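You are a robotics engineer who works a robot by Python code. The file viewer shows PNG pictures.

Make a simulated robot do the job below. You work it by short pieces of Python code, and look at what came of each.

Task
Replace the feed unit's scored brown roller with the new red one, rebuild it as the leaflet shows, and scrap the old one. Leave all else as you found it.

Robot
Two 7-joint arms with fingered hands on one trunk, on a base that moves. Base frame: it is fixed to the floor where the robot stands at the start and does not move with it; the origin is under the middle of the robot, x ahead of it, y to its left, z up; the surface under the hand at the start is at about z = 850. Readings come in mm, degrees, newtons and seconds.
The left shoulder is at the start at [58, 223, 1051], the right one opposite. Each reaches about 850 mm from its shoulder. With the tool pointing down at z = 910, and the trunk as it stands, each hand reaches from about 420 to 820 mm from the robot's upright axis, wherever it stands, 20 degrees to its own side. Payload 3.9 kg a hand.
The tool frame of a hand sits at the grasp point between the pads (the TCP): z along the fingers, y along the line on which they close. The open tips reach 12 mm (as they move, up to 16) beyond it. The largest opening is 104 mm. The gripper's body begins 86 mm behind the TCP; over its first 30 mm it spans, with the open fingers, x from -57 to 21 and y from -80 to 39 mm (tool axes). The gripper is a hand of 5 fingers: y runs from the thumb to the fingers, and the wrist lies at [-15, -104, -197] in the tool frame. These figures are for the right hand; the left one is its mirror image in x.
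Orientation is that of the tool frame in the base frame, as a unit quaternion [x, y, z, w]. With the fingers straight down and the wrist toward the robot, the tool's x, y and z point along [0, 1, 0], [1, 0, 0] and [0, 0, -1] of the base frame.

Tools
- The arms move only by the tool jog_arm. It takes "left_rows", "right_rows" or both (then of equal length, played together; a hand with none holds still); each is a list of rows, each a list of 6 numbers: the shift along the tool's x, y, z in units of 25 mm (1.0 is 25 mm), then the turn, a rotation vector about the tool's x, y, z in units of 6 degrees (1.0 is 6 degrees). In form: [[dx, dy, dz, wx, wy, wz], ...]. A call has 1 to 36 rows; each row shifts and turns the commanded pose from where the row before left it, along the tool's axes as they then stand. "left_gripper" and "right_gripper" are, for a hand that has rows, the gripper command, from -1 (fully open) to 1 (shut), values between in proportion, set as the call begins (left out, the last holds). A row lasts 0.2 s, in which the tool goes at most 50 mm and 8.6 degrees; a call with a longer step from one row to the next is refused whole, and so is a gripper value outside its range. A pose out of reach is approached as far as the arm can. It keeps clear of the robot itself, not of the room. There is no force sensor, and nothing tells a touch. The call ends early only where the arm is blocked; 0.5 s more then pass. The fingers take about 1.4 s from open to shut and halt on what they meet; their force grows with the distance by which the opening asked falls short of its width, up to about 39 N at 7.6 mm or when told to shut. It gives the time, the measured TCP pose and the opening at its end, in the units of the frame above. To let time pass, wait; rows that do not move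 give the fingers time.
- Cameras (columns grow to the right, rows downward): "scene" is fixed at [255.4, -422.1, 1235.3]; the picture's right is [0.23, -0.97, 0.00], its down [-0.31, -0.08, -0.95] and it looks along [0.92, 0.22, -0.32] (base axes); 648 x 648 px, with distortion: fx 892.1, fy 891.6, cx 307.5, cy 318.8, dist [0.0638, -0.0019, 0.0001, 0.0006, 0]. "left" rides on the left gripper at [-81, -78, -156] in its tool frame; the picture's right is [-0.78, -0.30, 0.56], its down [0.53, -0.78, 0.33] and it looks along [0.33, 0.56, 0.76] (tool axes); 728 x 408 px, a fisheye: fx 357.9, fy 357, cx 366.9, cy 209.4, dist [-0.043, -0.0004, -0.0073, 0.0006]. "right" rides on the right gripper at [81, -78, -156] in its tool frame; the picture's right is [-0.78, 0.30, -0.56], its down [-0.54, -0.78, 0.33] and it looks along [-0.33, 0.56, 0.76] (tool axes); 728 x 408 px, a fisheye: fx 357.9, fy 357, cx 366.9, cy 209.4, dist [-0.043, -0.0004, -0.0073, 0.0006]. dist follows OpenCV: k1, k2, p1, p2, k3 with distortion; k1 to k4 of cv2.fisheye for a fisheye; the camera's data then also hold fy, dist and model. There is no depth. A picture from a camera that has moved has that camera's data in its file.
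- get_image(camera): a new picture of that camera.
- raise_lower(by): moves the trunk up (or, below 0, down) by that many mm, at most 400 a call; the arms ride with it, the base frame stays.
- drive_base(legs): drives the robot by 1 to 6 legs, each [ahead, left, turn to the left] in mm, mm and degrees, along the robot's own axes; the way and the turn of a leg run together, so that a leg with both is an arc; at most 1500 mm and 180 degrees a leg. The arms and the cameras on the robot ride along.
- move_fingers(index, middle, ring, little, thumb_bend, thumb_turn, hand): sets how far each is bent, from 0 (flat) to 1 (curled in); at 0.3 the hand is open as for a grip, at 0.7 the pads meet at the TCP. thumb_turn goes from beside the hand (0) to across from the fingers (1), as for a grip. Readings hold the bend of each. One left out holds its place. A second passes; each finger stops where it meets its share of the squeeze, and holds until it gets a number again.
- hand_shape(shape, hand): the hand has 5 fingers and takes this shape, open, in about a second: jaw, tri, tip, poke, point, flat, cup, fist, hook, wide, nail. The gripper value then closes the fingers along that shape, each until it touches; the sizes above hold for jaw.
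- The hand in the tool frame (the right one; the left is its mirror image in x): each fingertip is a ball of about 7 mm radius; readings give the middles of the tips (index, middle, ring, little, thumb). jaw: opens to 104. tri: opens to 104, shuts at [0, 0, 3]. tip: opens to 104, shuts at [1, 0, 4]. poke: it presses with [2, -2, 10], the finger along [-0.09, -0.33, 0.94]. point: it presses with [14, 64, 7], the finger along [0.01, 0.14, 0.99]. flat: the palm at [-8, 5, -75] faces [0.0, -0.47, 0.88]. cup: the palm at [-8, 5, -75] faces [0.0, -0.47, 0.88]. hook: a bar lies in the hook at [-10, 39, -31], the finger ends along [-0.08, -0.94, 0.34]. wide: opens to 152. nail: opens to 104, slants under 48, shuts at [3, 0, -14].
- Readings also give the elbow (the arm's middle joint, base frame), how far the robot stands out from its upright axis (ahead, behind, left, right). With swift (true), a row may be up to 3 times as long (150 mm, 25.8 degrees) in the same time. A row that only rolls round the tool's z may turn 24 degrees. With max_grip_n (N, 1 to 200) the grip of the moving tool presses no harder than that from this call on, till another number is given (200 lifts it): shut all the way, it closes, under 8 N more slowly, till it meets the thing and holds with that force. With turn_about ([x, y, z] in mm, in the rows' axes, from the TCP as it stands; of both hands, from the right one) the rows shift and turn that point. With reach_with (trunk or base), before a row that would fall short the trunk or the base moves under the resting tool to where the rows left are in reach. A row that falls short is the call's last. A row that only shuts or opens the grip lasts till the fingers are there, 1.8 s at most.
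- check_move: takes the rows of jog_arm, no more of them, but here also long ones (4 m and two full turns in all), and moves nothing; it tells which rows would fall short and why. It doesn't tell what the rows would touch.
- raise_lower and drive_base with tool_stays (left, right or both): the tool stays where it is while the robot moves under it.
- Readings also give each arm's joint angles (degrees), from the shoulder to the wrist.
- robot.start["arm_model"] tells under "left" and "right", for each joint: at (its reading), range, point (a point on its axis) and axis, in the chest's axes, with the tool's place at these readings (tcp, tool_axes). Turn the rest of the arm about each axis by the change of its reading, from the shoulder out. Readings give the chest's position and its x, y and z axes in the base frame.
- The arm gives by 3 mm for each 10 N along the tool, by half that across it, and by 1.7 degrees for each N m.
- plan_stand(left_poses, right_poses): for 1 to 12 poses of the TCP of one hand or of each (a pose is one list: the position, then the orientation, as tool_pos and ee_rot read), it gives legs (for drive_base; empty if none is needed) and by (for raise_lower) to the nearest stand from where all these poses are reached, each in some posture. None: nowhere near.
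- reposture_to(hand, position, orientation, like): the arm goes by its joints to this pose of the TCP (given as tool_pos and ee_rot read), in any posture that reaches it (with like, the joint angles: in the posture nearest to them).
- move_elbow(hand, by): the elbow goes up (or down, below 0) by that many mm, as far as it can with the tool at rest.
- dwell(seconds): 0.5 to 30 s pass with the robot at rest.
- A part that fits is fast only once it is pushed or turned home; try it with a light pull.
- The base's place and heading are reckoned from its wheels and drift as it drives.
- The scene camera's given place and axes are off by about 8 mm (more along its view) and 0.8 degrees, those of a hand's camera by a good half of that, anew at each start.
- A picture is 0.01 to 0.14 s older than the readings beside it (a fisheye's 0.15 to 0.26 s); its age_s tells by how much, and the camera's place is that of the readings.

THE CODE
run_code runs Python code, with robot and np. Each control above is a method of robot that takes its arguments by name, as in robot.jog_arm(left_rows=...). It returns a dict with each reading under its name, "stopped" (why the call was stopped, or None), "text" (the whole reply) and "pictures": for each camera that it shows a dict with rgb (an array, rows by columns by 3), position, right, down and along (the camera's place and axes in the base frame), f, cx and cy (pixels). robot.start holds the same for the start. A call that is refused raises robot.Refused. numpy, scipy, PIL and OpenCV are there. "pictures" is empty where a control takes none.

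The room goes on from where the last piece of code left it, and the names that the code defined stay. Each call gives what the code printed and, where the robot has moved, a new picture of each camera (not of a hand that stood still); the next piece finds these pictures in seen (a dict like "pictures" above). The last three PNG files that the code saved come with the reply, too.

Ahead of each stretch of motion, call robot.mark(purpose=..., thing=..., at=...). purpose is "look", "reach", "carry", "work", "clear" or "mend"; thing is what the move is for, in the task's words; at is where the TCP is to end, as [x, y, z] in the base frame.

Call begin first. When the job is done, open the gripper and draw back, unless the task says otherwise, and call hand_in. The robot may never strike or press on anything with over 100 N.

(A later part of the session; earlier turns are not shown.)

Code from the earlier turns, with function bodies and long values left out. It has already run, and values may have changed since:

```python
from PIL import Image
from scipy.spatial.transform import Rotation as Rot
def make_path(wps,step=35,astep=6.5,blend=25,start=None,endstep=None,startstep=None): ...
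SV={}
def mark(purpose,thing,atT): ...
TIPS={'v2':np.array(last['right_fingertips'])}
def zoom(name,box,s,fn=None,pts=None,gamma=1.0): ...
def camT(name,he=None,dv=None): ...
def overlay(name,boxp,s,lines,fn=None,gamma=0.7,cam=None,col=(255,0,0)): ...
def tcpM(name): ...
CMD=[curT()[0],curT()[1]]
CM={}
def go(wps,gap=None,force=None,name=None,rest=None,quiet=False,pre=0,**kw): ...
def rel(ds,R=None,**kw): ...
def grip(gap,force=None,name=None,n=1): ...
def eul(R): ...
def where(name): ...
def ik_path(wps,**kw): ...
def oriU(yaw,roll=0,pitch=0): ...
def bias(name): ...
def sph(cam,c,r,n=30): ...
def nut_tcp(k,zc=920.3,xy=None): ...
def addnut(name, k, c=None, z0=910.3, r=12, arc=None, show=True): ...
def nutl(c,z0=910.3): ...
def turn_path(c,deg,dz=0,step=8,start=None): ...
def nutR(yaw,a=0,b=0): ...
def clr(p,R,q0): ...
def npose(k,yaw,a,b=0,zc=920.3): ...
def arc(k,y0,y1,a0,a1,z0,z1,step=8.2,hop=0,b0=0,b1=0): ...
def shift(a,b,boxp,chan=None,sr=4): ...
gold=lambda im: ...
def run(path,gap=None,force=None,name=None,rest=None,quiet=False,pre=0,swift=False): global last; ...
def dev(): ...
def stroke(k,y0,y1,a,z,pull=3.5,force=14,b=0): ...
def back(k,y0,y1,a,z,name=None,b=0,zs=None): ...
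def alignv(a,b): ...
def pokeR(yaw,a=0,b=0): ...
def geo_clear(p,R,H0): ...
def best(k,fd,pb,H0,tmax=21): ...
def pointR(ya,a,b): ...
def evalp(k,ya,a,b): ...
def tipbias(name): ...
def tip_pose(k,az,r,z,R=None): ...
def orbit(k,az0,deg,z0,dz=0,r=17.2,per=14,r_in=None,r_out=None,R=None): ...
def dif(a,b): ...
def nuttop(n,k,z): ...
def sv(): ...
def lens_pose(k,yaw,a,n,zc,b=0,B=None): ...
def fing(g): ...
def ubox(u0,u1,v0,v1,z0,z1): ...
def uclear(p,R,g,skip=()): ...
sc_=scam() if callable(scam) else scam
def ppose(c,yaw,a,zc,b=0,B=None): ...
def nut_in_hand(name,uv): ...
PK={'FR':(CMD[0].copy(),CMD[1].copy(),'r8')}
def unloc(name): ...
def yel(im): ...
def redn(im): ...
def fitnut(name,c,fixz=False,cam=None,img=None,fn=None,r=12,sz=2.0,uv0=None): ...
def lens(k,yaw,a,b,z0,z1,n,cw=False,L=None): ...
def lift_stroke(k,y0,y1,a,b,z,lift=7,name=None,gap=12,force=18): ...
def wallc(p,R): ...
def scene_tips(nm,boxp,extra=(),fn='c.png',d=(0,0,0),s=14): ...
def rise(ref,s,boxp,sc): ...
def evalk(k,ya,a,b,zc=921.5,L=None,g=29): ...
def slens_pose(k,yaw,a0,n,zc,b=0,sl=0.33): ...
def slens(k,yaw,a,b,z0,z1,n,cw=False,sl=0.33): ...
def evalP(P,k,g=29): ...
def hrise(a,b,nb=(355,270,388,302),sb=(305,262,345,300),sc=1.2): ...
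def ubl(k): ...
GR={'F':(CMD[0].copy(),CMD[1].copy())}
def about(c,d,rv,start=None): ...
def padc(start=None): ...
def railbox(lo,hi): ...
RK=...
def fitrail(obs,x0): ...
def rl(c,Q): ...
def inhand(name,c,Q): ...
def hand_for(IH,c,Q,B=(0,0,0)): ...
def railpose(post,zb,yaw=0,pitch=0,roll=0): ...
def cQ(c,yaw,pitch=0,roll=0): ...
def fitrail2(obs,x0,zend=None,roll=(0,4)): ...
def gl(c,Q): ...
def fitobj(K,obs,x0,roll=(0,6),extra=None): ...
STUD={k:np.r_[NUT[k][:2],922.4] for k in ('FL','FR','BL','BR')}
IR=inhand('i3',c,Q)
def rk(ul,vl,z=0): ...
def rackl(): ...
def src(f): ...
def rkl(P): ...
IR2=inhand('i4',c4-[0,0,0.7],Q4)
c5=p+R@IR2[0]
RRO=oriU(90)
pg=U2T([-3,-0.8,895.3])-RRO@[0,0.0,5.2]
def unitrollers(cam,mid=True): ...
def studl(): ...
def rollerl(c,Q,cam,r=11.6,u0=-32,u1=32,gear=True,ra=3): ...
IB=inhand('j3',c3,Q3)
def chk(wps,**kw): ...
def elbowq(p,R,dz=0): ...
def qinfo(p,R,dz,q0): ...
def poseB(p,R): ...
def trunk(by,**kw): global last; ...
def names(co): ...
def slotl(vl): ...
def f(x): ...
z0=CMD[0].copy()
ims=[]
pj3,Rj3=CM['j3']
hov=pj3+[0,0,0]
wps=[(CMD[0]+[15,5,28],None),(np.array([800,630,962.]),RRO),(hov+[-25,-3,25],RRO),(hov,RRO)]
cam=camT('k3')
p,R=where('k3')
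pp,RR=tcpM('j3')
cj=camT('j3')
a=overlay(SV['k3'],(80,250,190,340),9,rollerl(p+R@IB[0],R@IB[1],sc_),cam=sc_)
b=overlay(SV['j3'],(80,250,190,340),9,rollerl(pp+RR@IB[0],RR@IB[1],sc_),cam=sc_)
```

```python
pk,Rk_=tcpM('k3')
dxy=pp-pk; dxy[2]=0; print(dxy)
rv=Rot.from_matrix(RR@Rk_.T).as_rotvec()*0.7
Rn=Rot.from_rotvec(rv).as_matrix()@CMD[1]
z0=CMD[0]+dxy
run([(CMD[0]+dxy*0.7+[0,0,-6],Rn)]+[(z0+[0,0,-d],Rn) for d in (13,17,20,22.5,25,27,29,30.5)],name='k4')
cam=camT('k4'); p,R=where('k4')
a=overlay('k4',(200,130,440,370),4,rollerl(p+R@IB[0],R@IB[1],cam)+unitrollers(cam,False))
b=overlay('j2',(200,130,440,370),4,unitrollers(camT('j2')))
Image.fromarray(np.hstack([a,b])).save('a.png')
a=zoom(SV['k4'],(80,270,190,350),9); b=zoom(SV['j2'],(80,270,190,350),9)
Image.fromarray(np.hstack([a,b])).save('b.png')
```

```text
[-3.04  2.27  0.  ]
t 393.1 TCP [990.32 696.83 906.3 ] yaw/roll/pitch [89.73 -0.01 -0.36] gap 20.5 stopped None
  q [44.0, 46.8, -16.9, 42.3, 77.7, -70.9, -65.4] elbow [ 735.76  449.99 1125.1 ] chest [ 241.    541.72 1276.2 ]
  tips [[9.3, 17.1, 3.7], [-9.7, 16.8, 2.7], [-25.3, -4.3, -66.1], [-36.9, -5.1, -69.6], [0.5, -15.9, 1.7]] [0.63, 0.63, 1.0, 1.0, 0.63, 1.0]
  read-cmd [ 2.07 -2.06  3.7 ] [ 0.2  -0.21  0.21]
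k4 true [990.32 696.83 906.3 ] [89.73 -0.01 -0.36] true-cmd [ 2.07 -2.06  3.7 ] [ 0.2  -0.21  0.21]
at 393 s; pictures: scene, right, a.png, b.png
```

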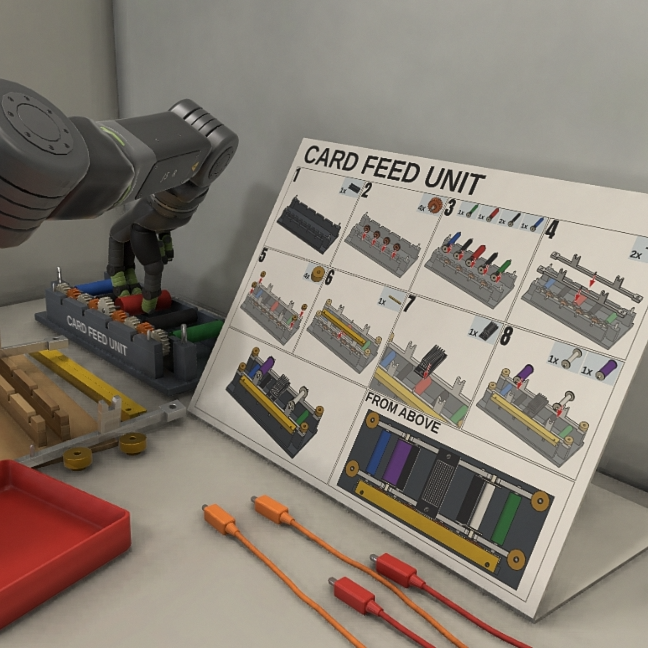

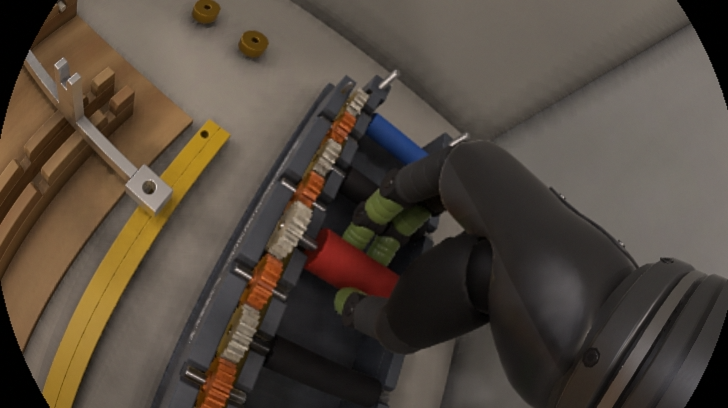

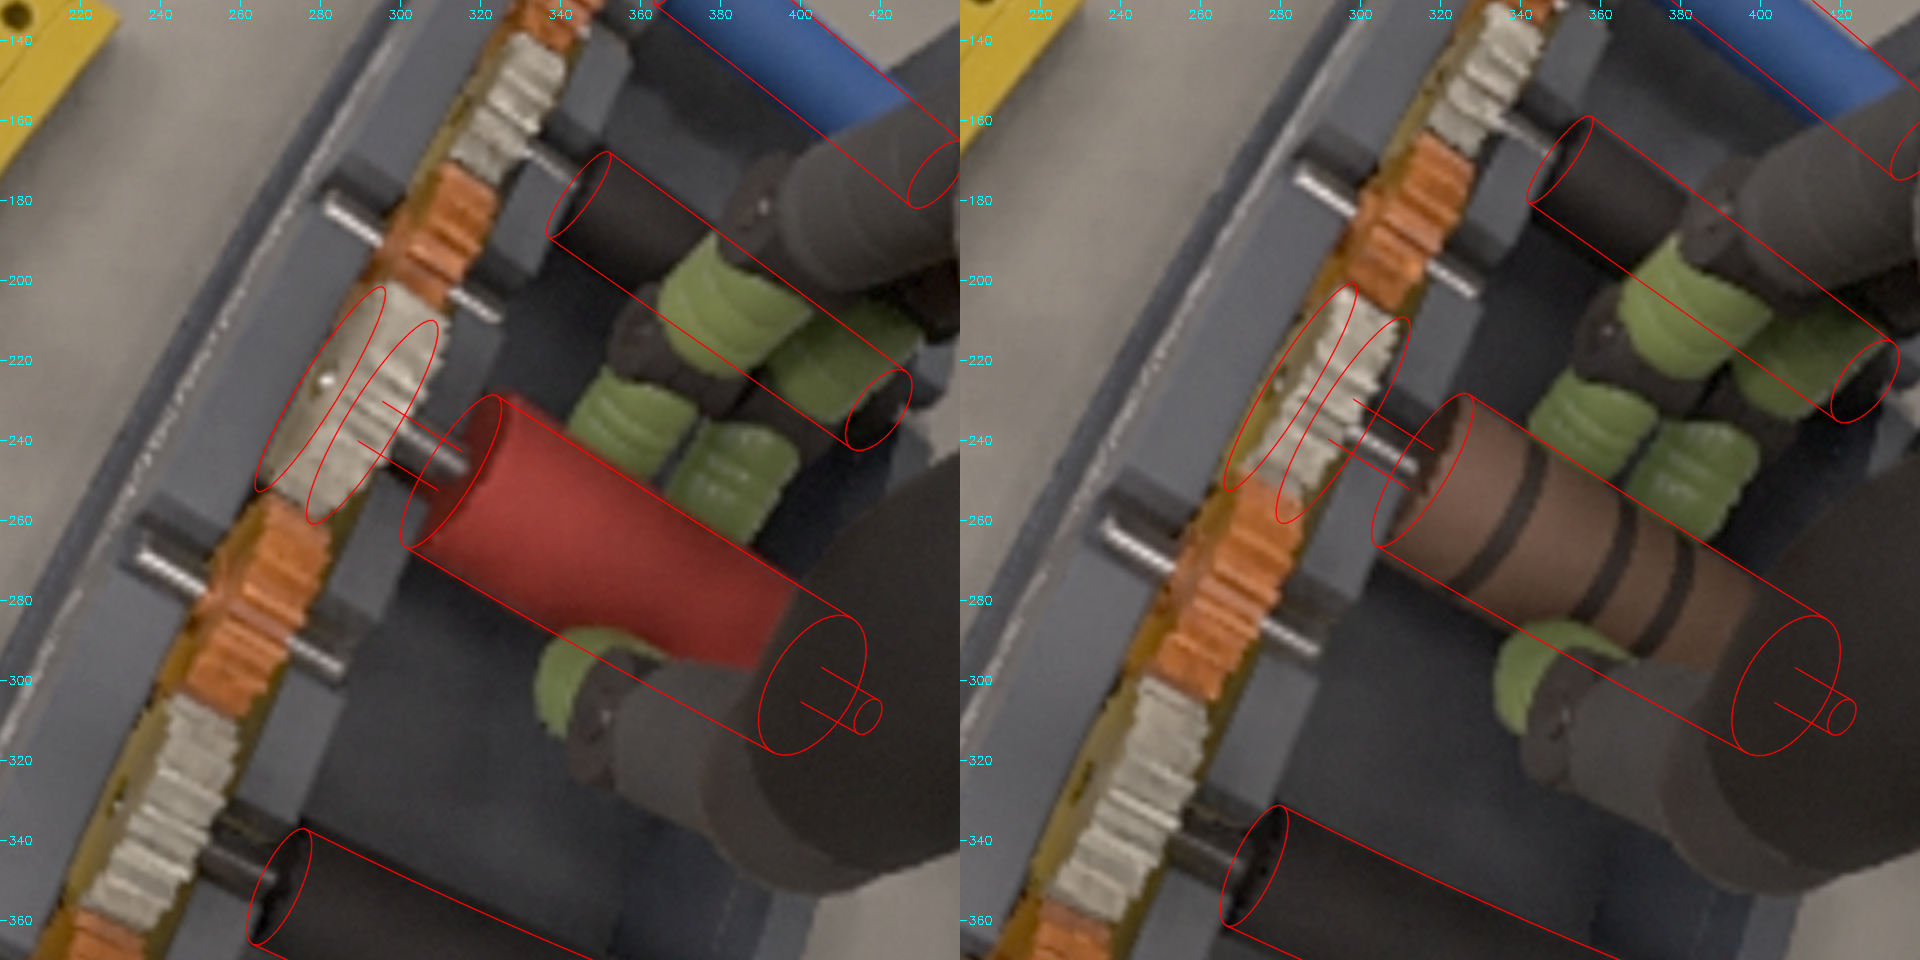

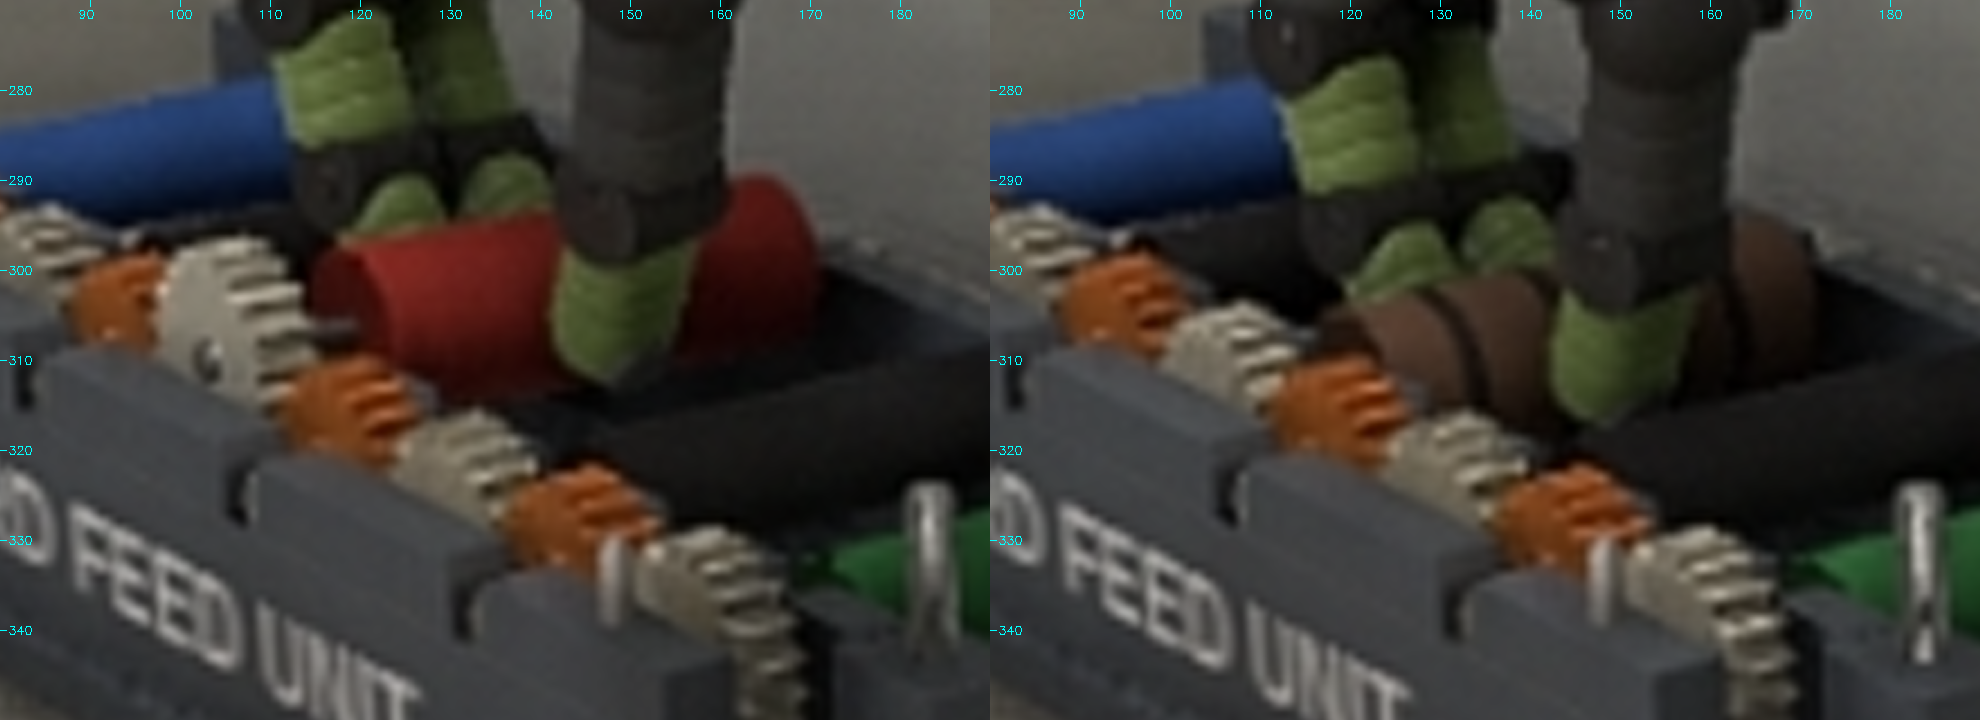

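```python
z0=CMD[0].copy()
run([(z0+np.array(d),CMD[1]) for d in ([0.4,-1.0,1.5],[0.9,-2.2,1.8],[0.9,-2.2,0.5],[0.9,-2.2,-1.0])],name='k5')
cam=camT('k5'); p,R=where('k5')
a=overlay('k5',(200,130,440,370),4,unitrollers(cam))
b=overlay('j2',(200,130,440,370),4,unitrollers(camT('j2')))
Image.fromarray(np.hstack([a,b])).save('a.png')
a=zoom(SV['k5'],(80,270,190,350),9); b=zoom(SV['j2'],(80,270,190,350),9)
Image.fromarray(np.hstack([a,b])).save('b.png')
```

```text
t 394.4 TCP [991.28 695.8  904.7 ] yaw/roll/pitch [89.73  0.07 -0.22] gap 20.5 stopped None
  q [43.9, 46.8, -16.8, 41.7, 77.9, -70.8, -66.0] elbow [ 735.76  449.99 1125.1 ] chest [ 240.47  543.17 1276.6 ]
  tips [[9.3, 17.1, 3.7], [-9.7, 16.8, 2.7], [-25.3, -4.3, -66.1], [-36.9, -5.1, -69.6], [0.5, -15.9, 1.7]] [0.62, 0.63, 1.0, 1.0, 0.63, 1.0]
  read-cmd [ 2.13 -0.89  3.1 ] [ 0.27 -0.07  0.21]
k5 true [991.28 695.8  904.7 ] [89.73  0.07 -0.22] true-cmd [ 2.13 -0.89  3.1 ] [ 0.27 -0.07  0.21]
at 394 s; pictures: scene, a.png, b.png
```

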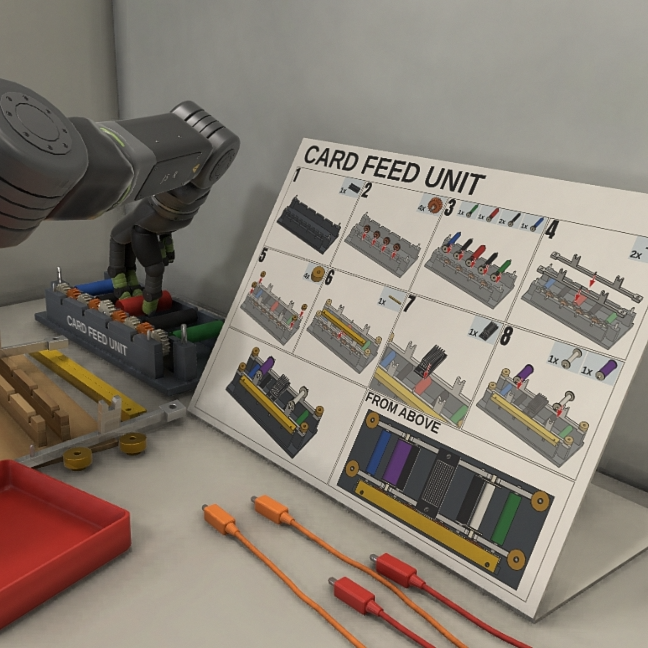

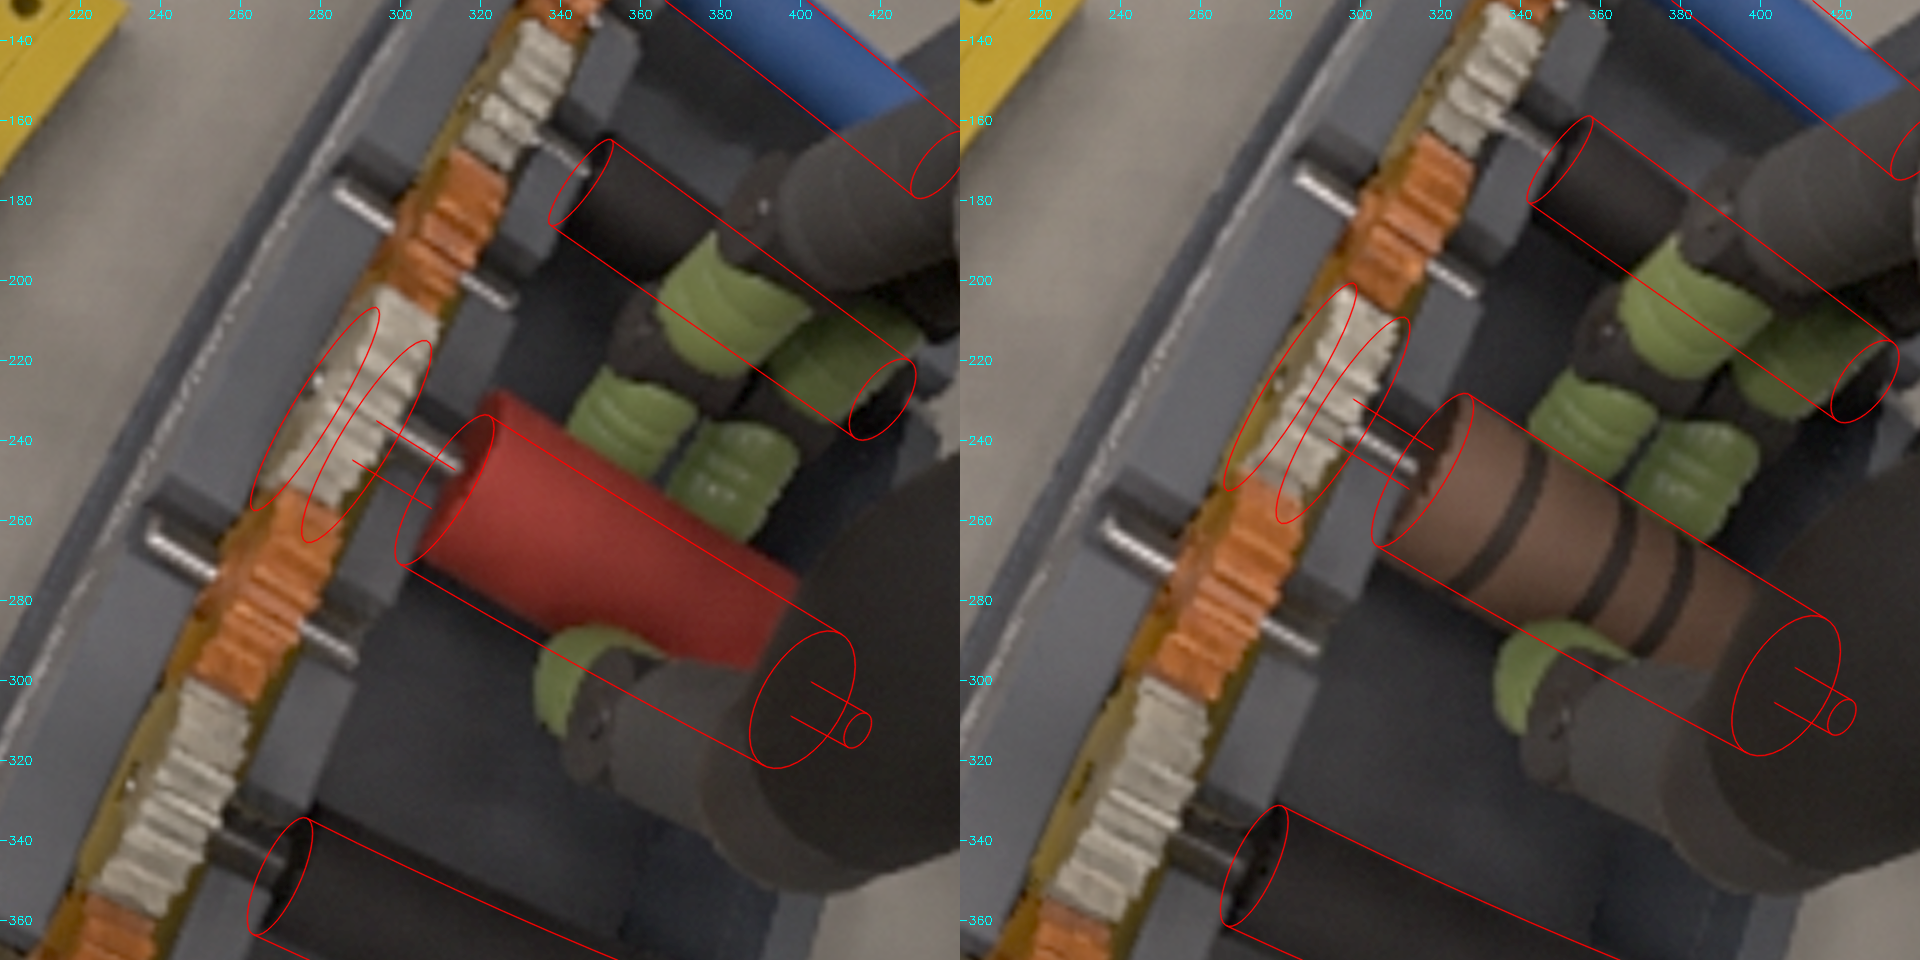

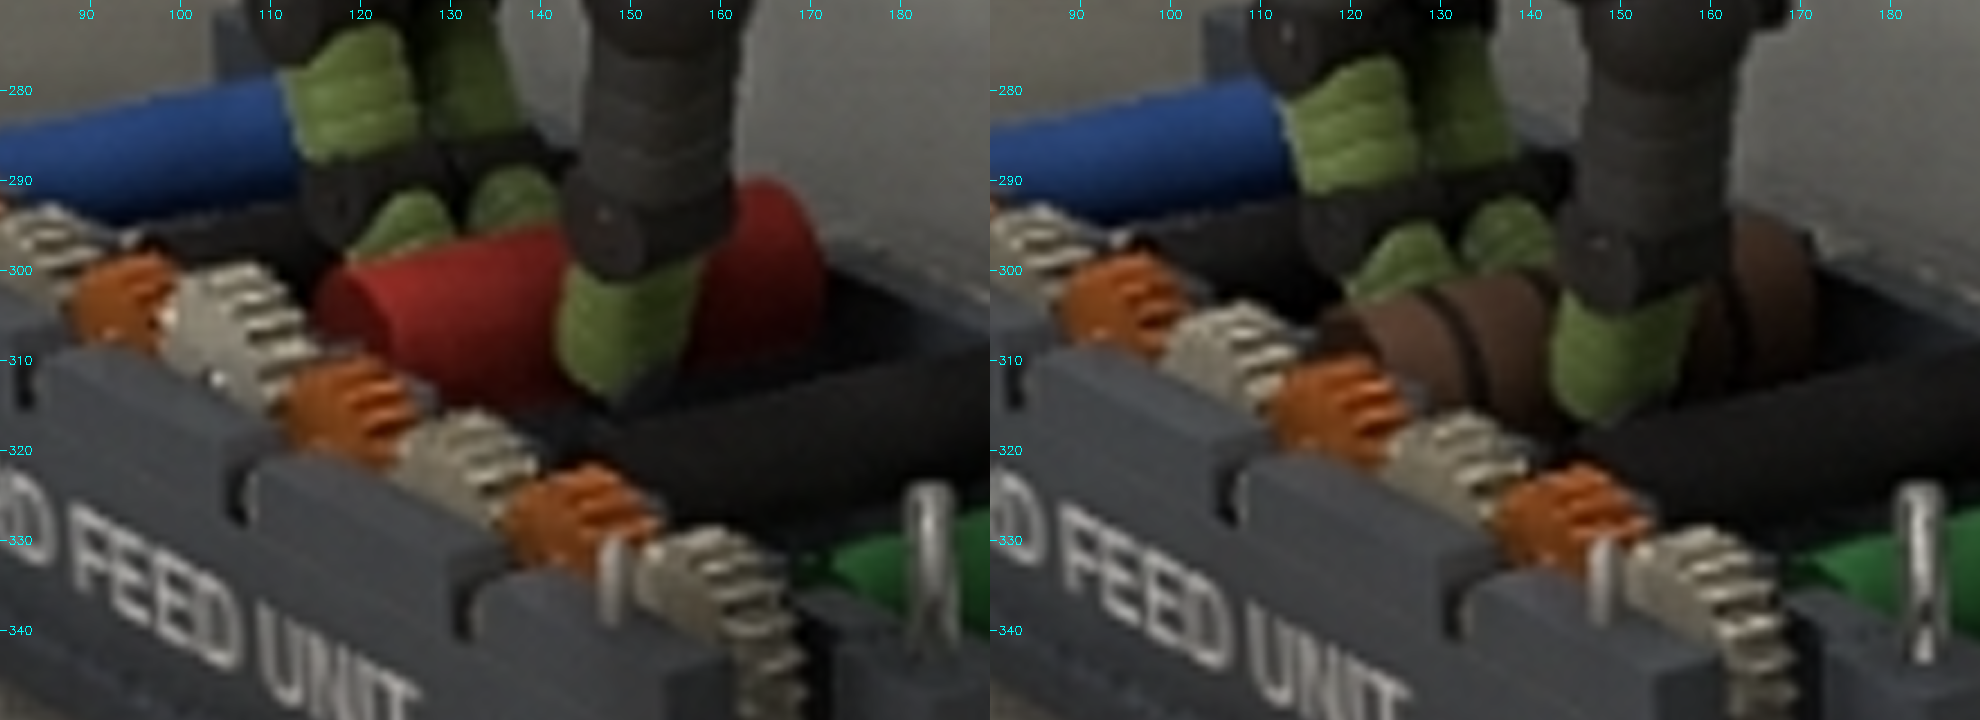

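```python
z0=CMD[0].copy()
run([(z0+np.array(d),CMD[1]) for d in ([0,-0.4,-1.0],[0,-0.6,-2.0])],gap=30,name='k6',rest=3)
cam=camT('k6'); p,R=where('k6')
a=overlay('k6',(200,130,440,370),4,unitrollers(cam))
b=overlay('j1',(200,130,440,370),4,unitrollers(camT('j1')))
Image.fromarray(np.hstack([a,b])).save('a.png')
a=zoom(SV['k6'],(80,270,190,350),9); b=zoom(SV['j1'],(80,270,190,350),9)
Image.fromarray(np.hstack([a,b])).save('b.png')
```

```text
t 395.9 TCP [990.16 693.91 901.1 ] yaw/roll/pitch [89.88 -0.08 -0.14] gap 31.4 stopped None
  q [43.8, 46.6, -16.7, 41.3, 77.9, -70.6, -66.4] elbow [ 737.75  450.65 1124.1 ] chest [ 241.09  542.99 1276.6 ]
  tips [[9.7, 22.2, 2.9], [-8.5, 22.1, 4.6], [-25.6, -6.2, -62.3], [-37.4, -6.5, -68.4], [-0.7, -21.9, 3.6]] [0.59, 0.59, 1.0, 1.0, 0.58, 1.0]
  read-cmd [ 1.01 -2.18  1.5 ] [0.13 0.01 0.35]
k6 true [990.16 693.91 901.1 ] [89.88 -0.08 -0.14] true-cmd [ 1.01 -2.18  1.5 ] [0.13 0.01 0.35]
at 396 s; pictures: scene, right, a.png, b.png
```

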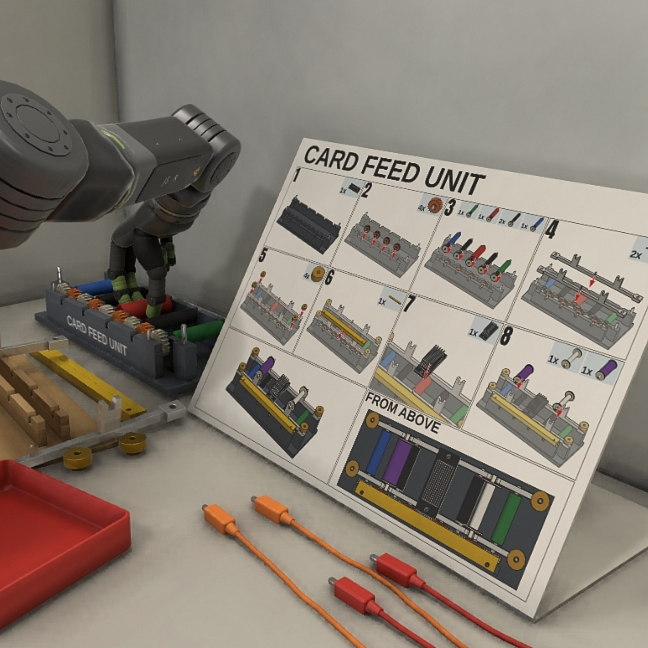

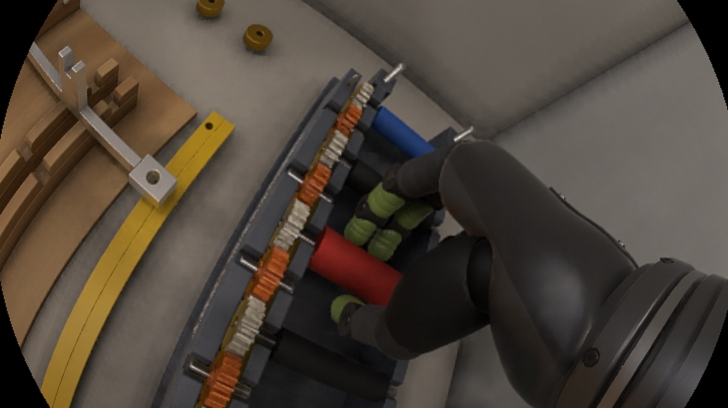

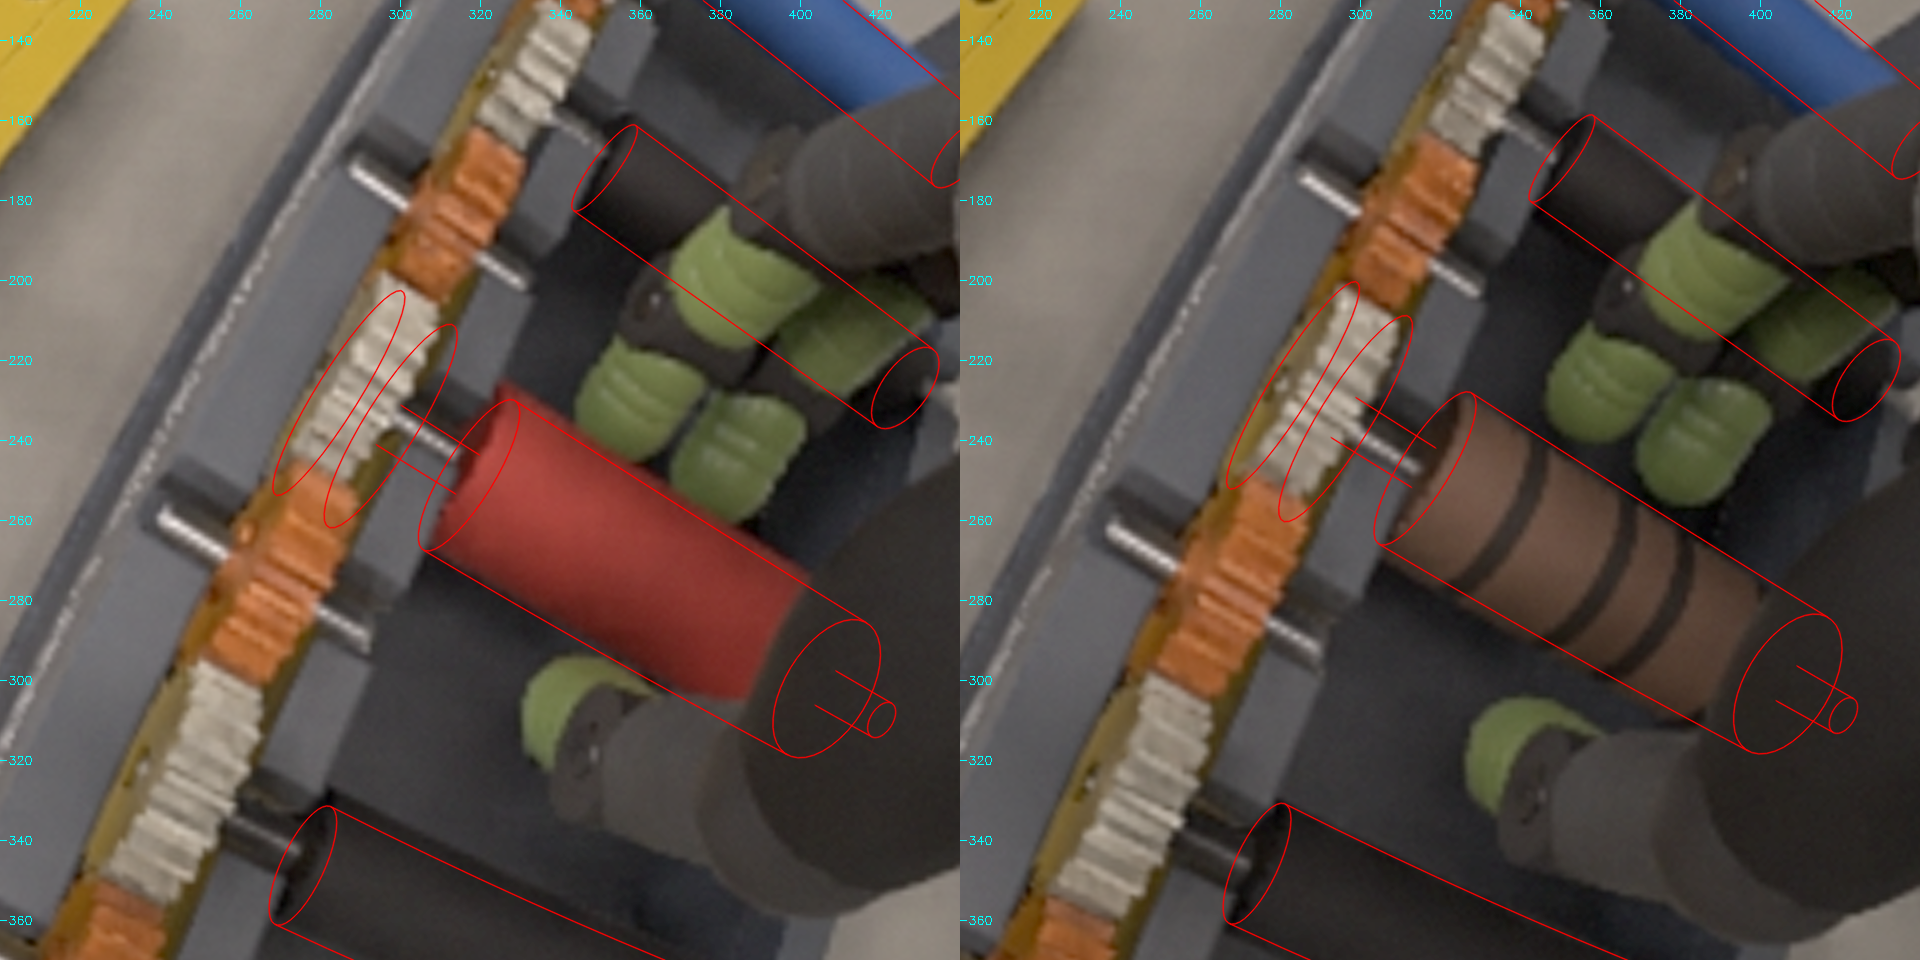

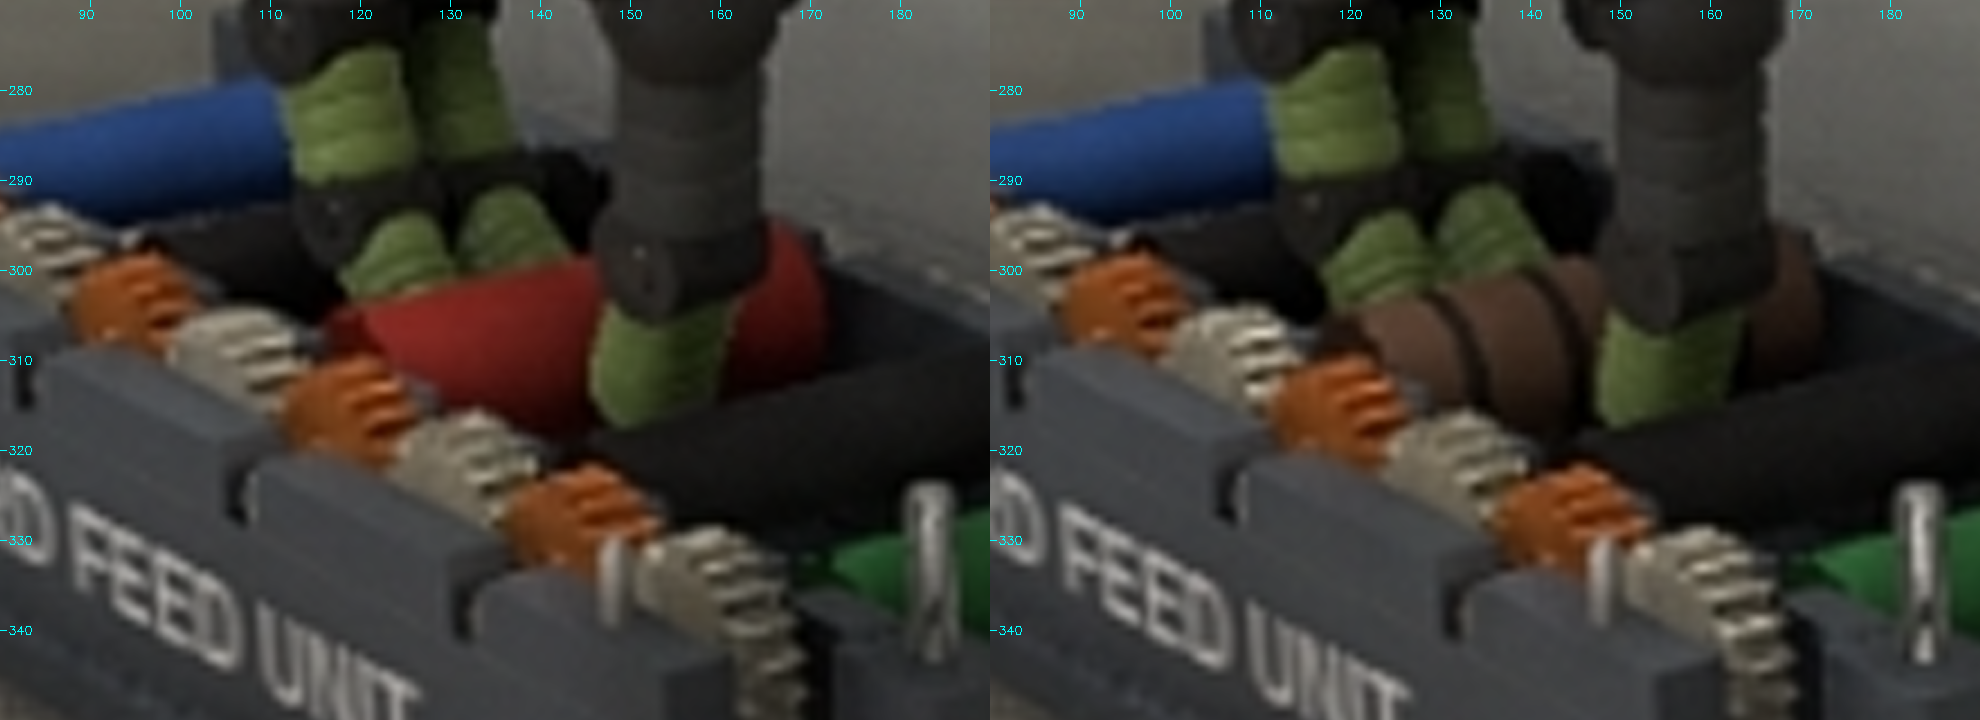

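```python
a=zoom('i6',(70,90,250,200),6,gamma=0.8); b=zoom(SV['k6'],(20,320,110,375),12); c=zoom('k6',(20,30,200,210),6,gamma=0.8)
Image.fromarray(np.vstack([a,b])).save('a.png'); Image.fromarray(c).save('b.png')
print(GR['B'],PK['B'],IR,IR2)
```

```text
(array([1031.4 ,  675.81,  910.73]), array([[ 0.01,  1.  ,  0.09],
       [ 1.  , -0.01, -0.  ],
       [ 0.  ,  0.09, -1.  ]])) (array([748.58, 698.27, 890.61]), array([[-0.99,  0.13, -0.02],
       [ 0.13,  0.99,  0.08],
       [ 0.04,  0.08, -1.  ]]), 'i6') (array([20.47,  0.79,  3.24]), array([[-0.  ,  1.  ,  0.03],
       [ 1.  ,  0.  ,  0.09],
       [ 0.09,  0.03, -1.  ]])) (array([19.98, -0.68,  1.99]), array([[ 0.03,  1.  ,  0.04],
       [ 1.  , -0.03,  0.08],
       [ 0.08,  0.04, -1.  ]]))
at 396 s; pictures: a.png, b.png
```

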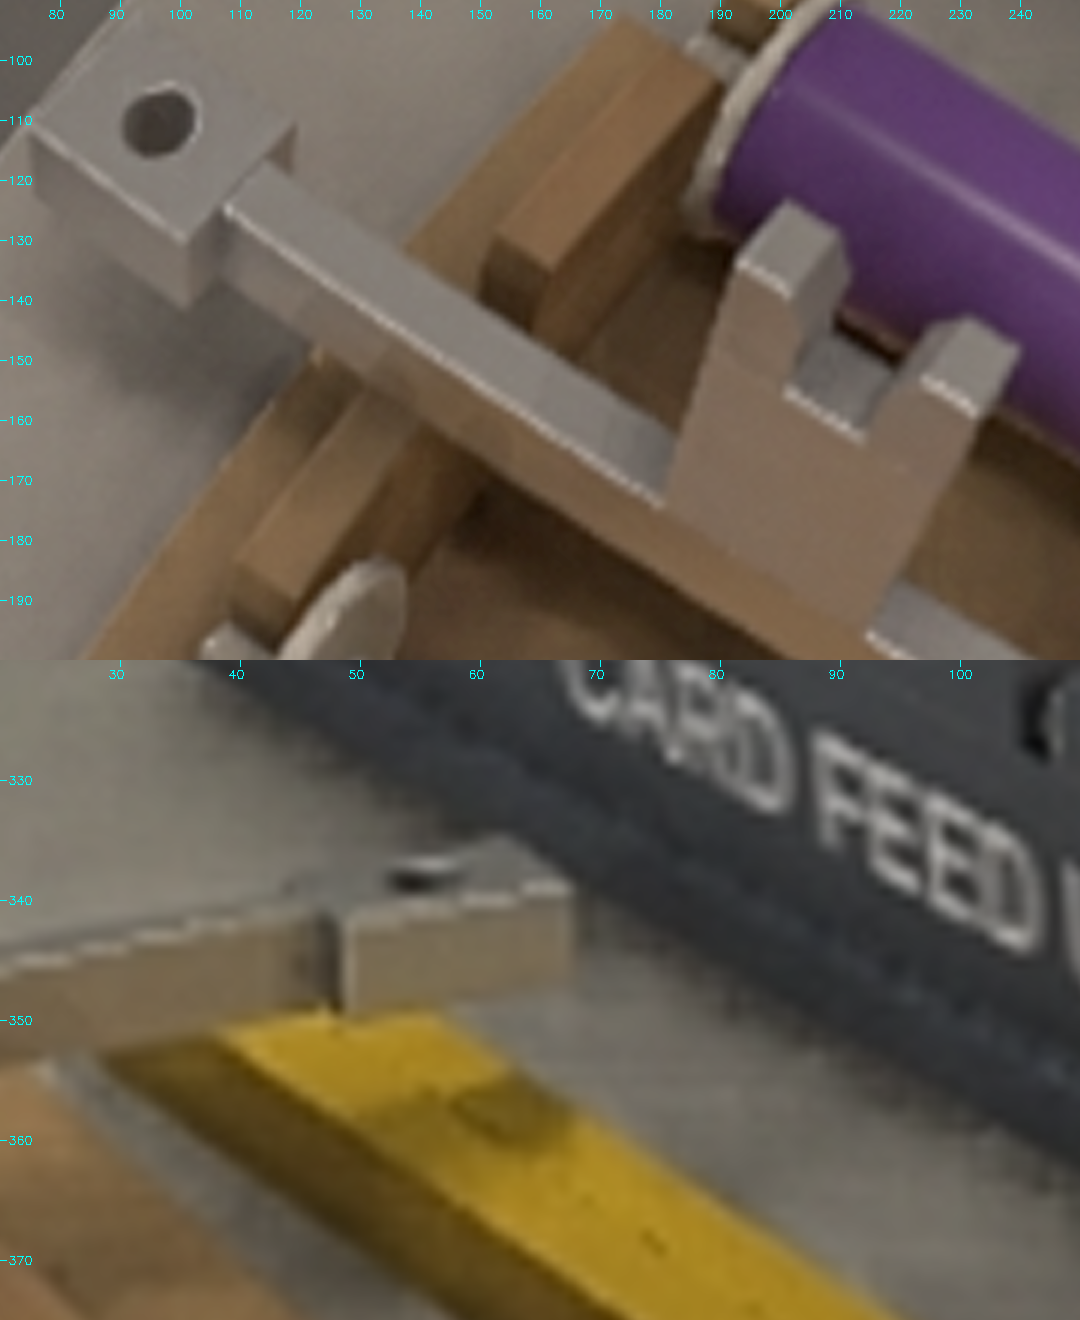

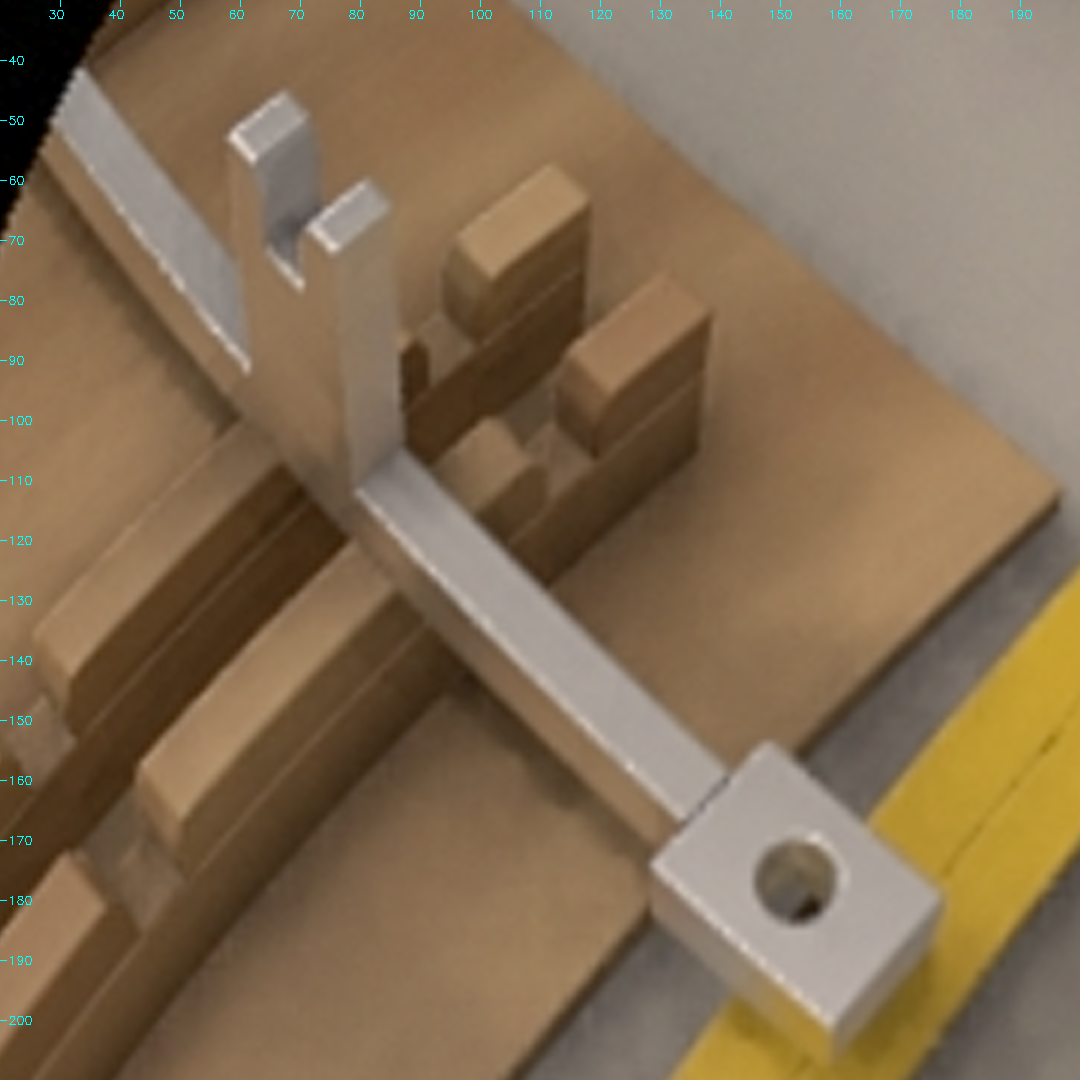

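```python
c6,k6=camT('i6'),camT('k6')
obs=[(c6,'hL',(96.7,110.4)),(c6,'pL1',(200.8,131.5)),(c6,'pL2',(231.3,151)),(sc_,'hR',(55.6,337.8)),(k6,'hR',(152.8,177)),(k6,'pR1',(65,51.2)),(k6,'pR2',(78,66))]
cB,QB=fitobj(RK,obs,list(c5)+[84,0,0])
pi6,Ri6=tcpM('i6'); print('in hand at i6',Ri6.T@(cB-pi6),Rot.from_matrix(Ri6.T@QB).as_matrix().round(3))
print(STUD); where('i1'); where('i2'); where('i3'); print(TIPS['i2'],TIPS['i5'])
```

```text
centre [729.7 697.3 891.5] ypr [84.02  0.51 -0.33] res [-0.3  0.2  0.5  0.  -2.2 -1.9 -0.4 -1.5  1.4  0.8  0.2  1.1 -0.3 -0.  -0.1]
in hand at i6 [20.22 -0.62  0.29] [[ 0.03  1.    0.02]
 [ 1.   -0.03  0.07]
 [ 0.07  0.02 -1.  ]]
{'FL': array([959.54, 842.09, 922.4 ]), 'FR': array([957.26, 552.1 , 922.4 ]), 'BL': array([1035.14,  841.5 ,  922.4 ]), 'BR': array([1032.86,  551.51,  922.4 ])}
i1 true [1032.66  675.64  910.4 ] [-0.02  0.01 -5.18] true-cmd [ 1.26 -0.17 -0.33] [ 0.01 -0.18  0.43]
i2 true [1032.15  674.44  922.4 ] [-0.02  0.01 -5.18] true-cmd [ 0.76 -1.37 -0.33] [ 0.01 -0.18  0.43]
i3 true [1031.91  675.05  940.8 ] [-0.19  1.55 -4.95] true-cmd [ 0.51 -0.62  1.08] [0.16 0.04 0.4 ]
[[  8.    7.1   4.2]
 [ -9.4   6.4   3.7]
 [-25.1  -5.2 -65.2]
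 [-37.9  -5.8 -71.5]
 [ -0.7  -8.4   2. ]] [[  7.4   5.7   4.8]
 [ -9.4   6.4   3.7]
 [-25.1  -5.2 -65.2]
 [-37.9  -5.8 -71.5]
 [ -1.8  -9.2   1.9]]
at 396 s; pictures: none, as the robot has not moved
```

```python
pB,RB_=PK['B'][:2]
wps=[(CMD[0]+[0,0,45],None),(np.array([900,697,985.]),None),(pB+[0,0,101],RB_)]
ik_path(wps)
mark('clear','new red roller',CMD[0]+[0,0,45])
path=make_path(wps,start=CMD,step=38)
run(path[:3],quiet=True)
mark('reach','rear rail',pB)
run(path[3:],gap=19,name='l0')
cam=camT('l0')
a=zoom(SV['l0'],(60,260,220,360),6); b=zoom(SV['i6'],(60,260,220,360),6)
Image.fromarray(np.vstack([a,b])).save('a.png')
```

```text
11 rows; leaflet 64 wall 59 ikerr 0.0 end q [ -3.  59.   3. 120.  67. -64.  -3.] elbow [ 682.  291. 1110.]
t 399.7 TCP [749.3  694.15 992.8 ] yaw/roll/pitch [82.72  4.98  1.34] gap 18.4 stopped None
  q [-5.0, 64.1, 3.3, 120.5, 69.6, -59.3, -1.8] elbow [ 687.46  282.06 1134.8 ] chest [ 239.21  542.54 1273.9 ]
  tips [[9.2, 17.3, 4.4], [-9.3, 16.0, 3.7], [-24.8, -7.0, -55.2], [-35.1, -7.8, -62.0], [0.3, -17.2, 3.4]] [0.62, 0.63, 0.95, 0.96, 0.63, 1.0]
  read-cmd [ 0.72 -4.12  1.19] [ 0.21 -0.09  0.28]
at 400 s; pictures: scene, right, a.png
```

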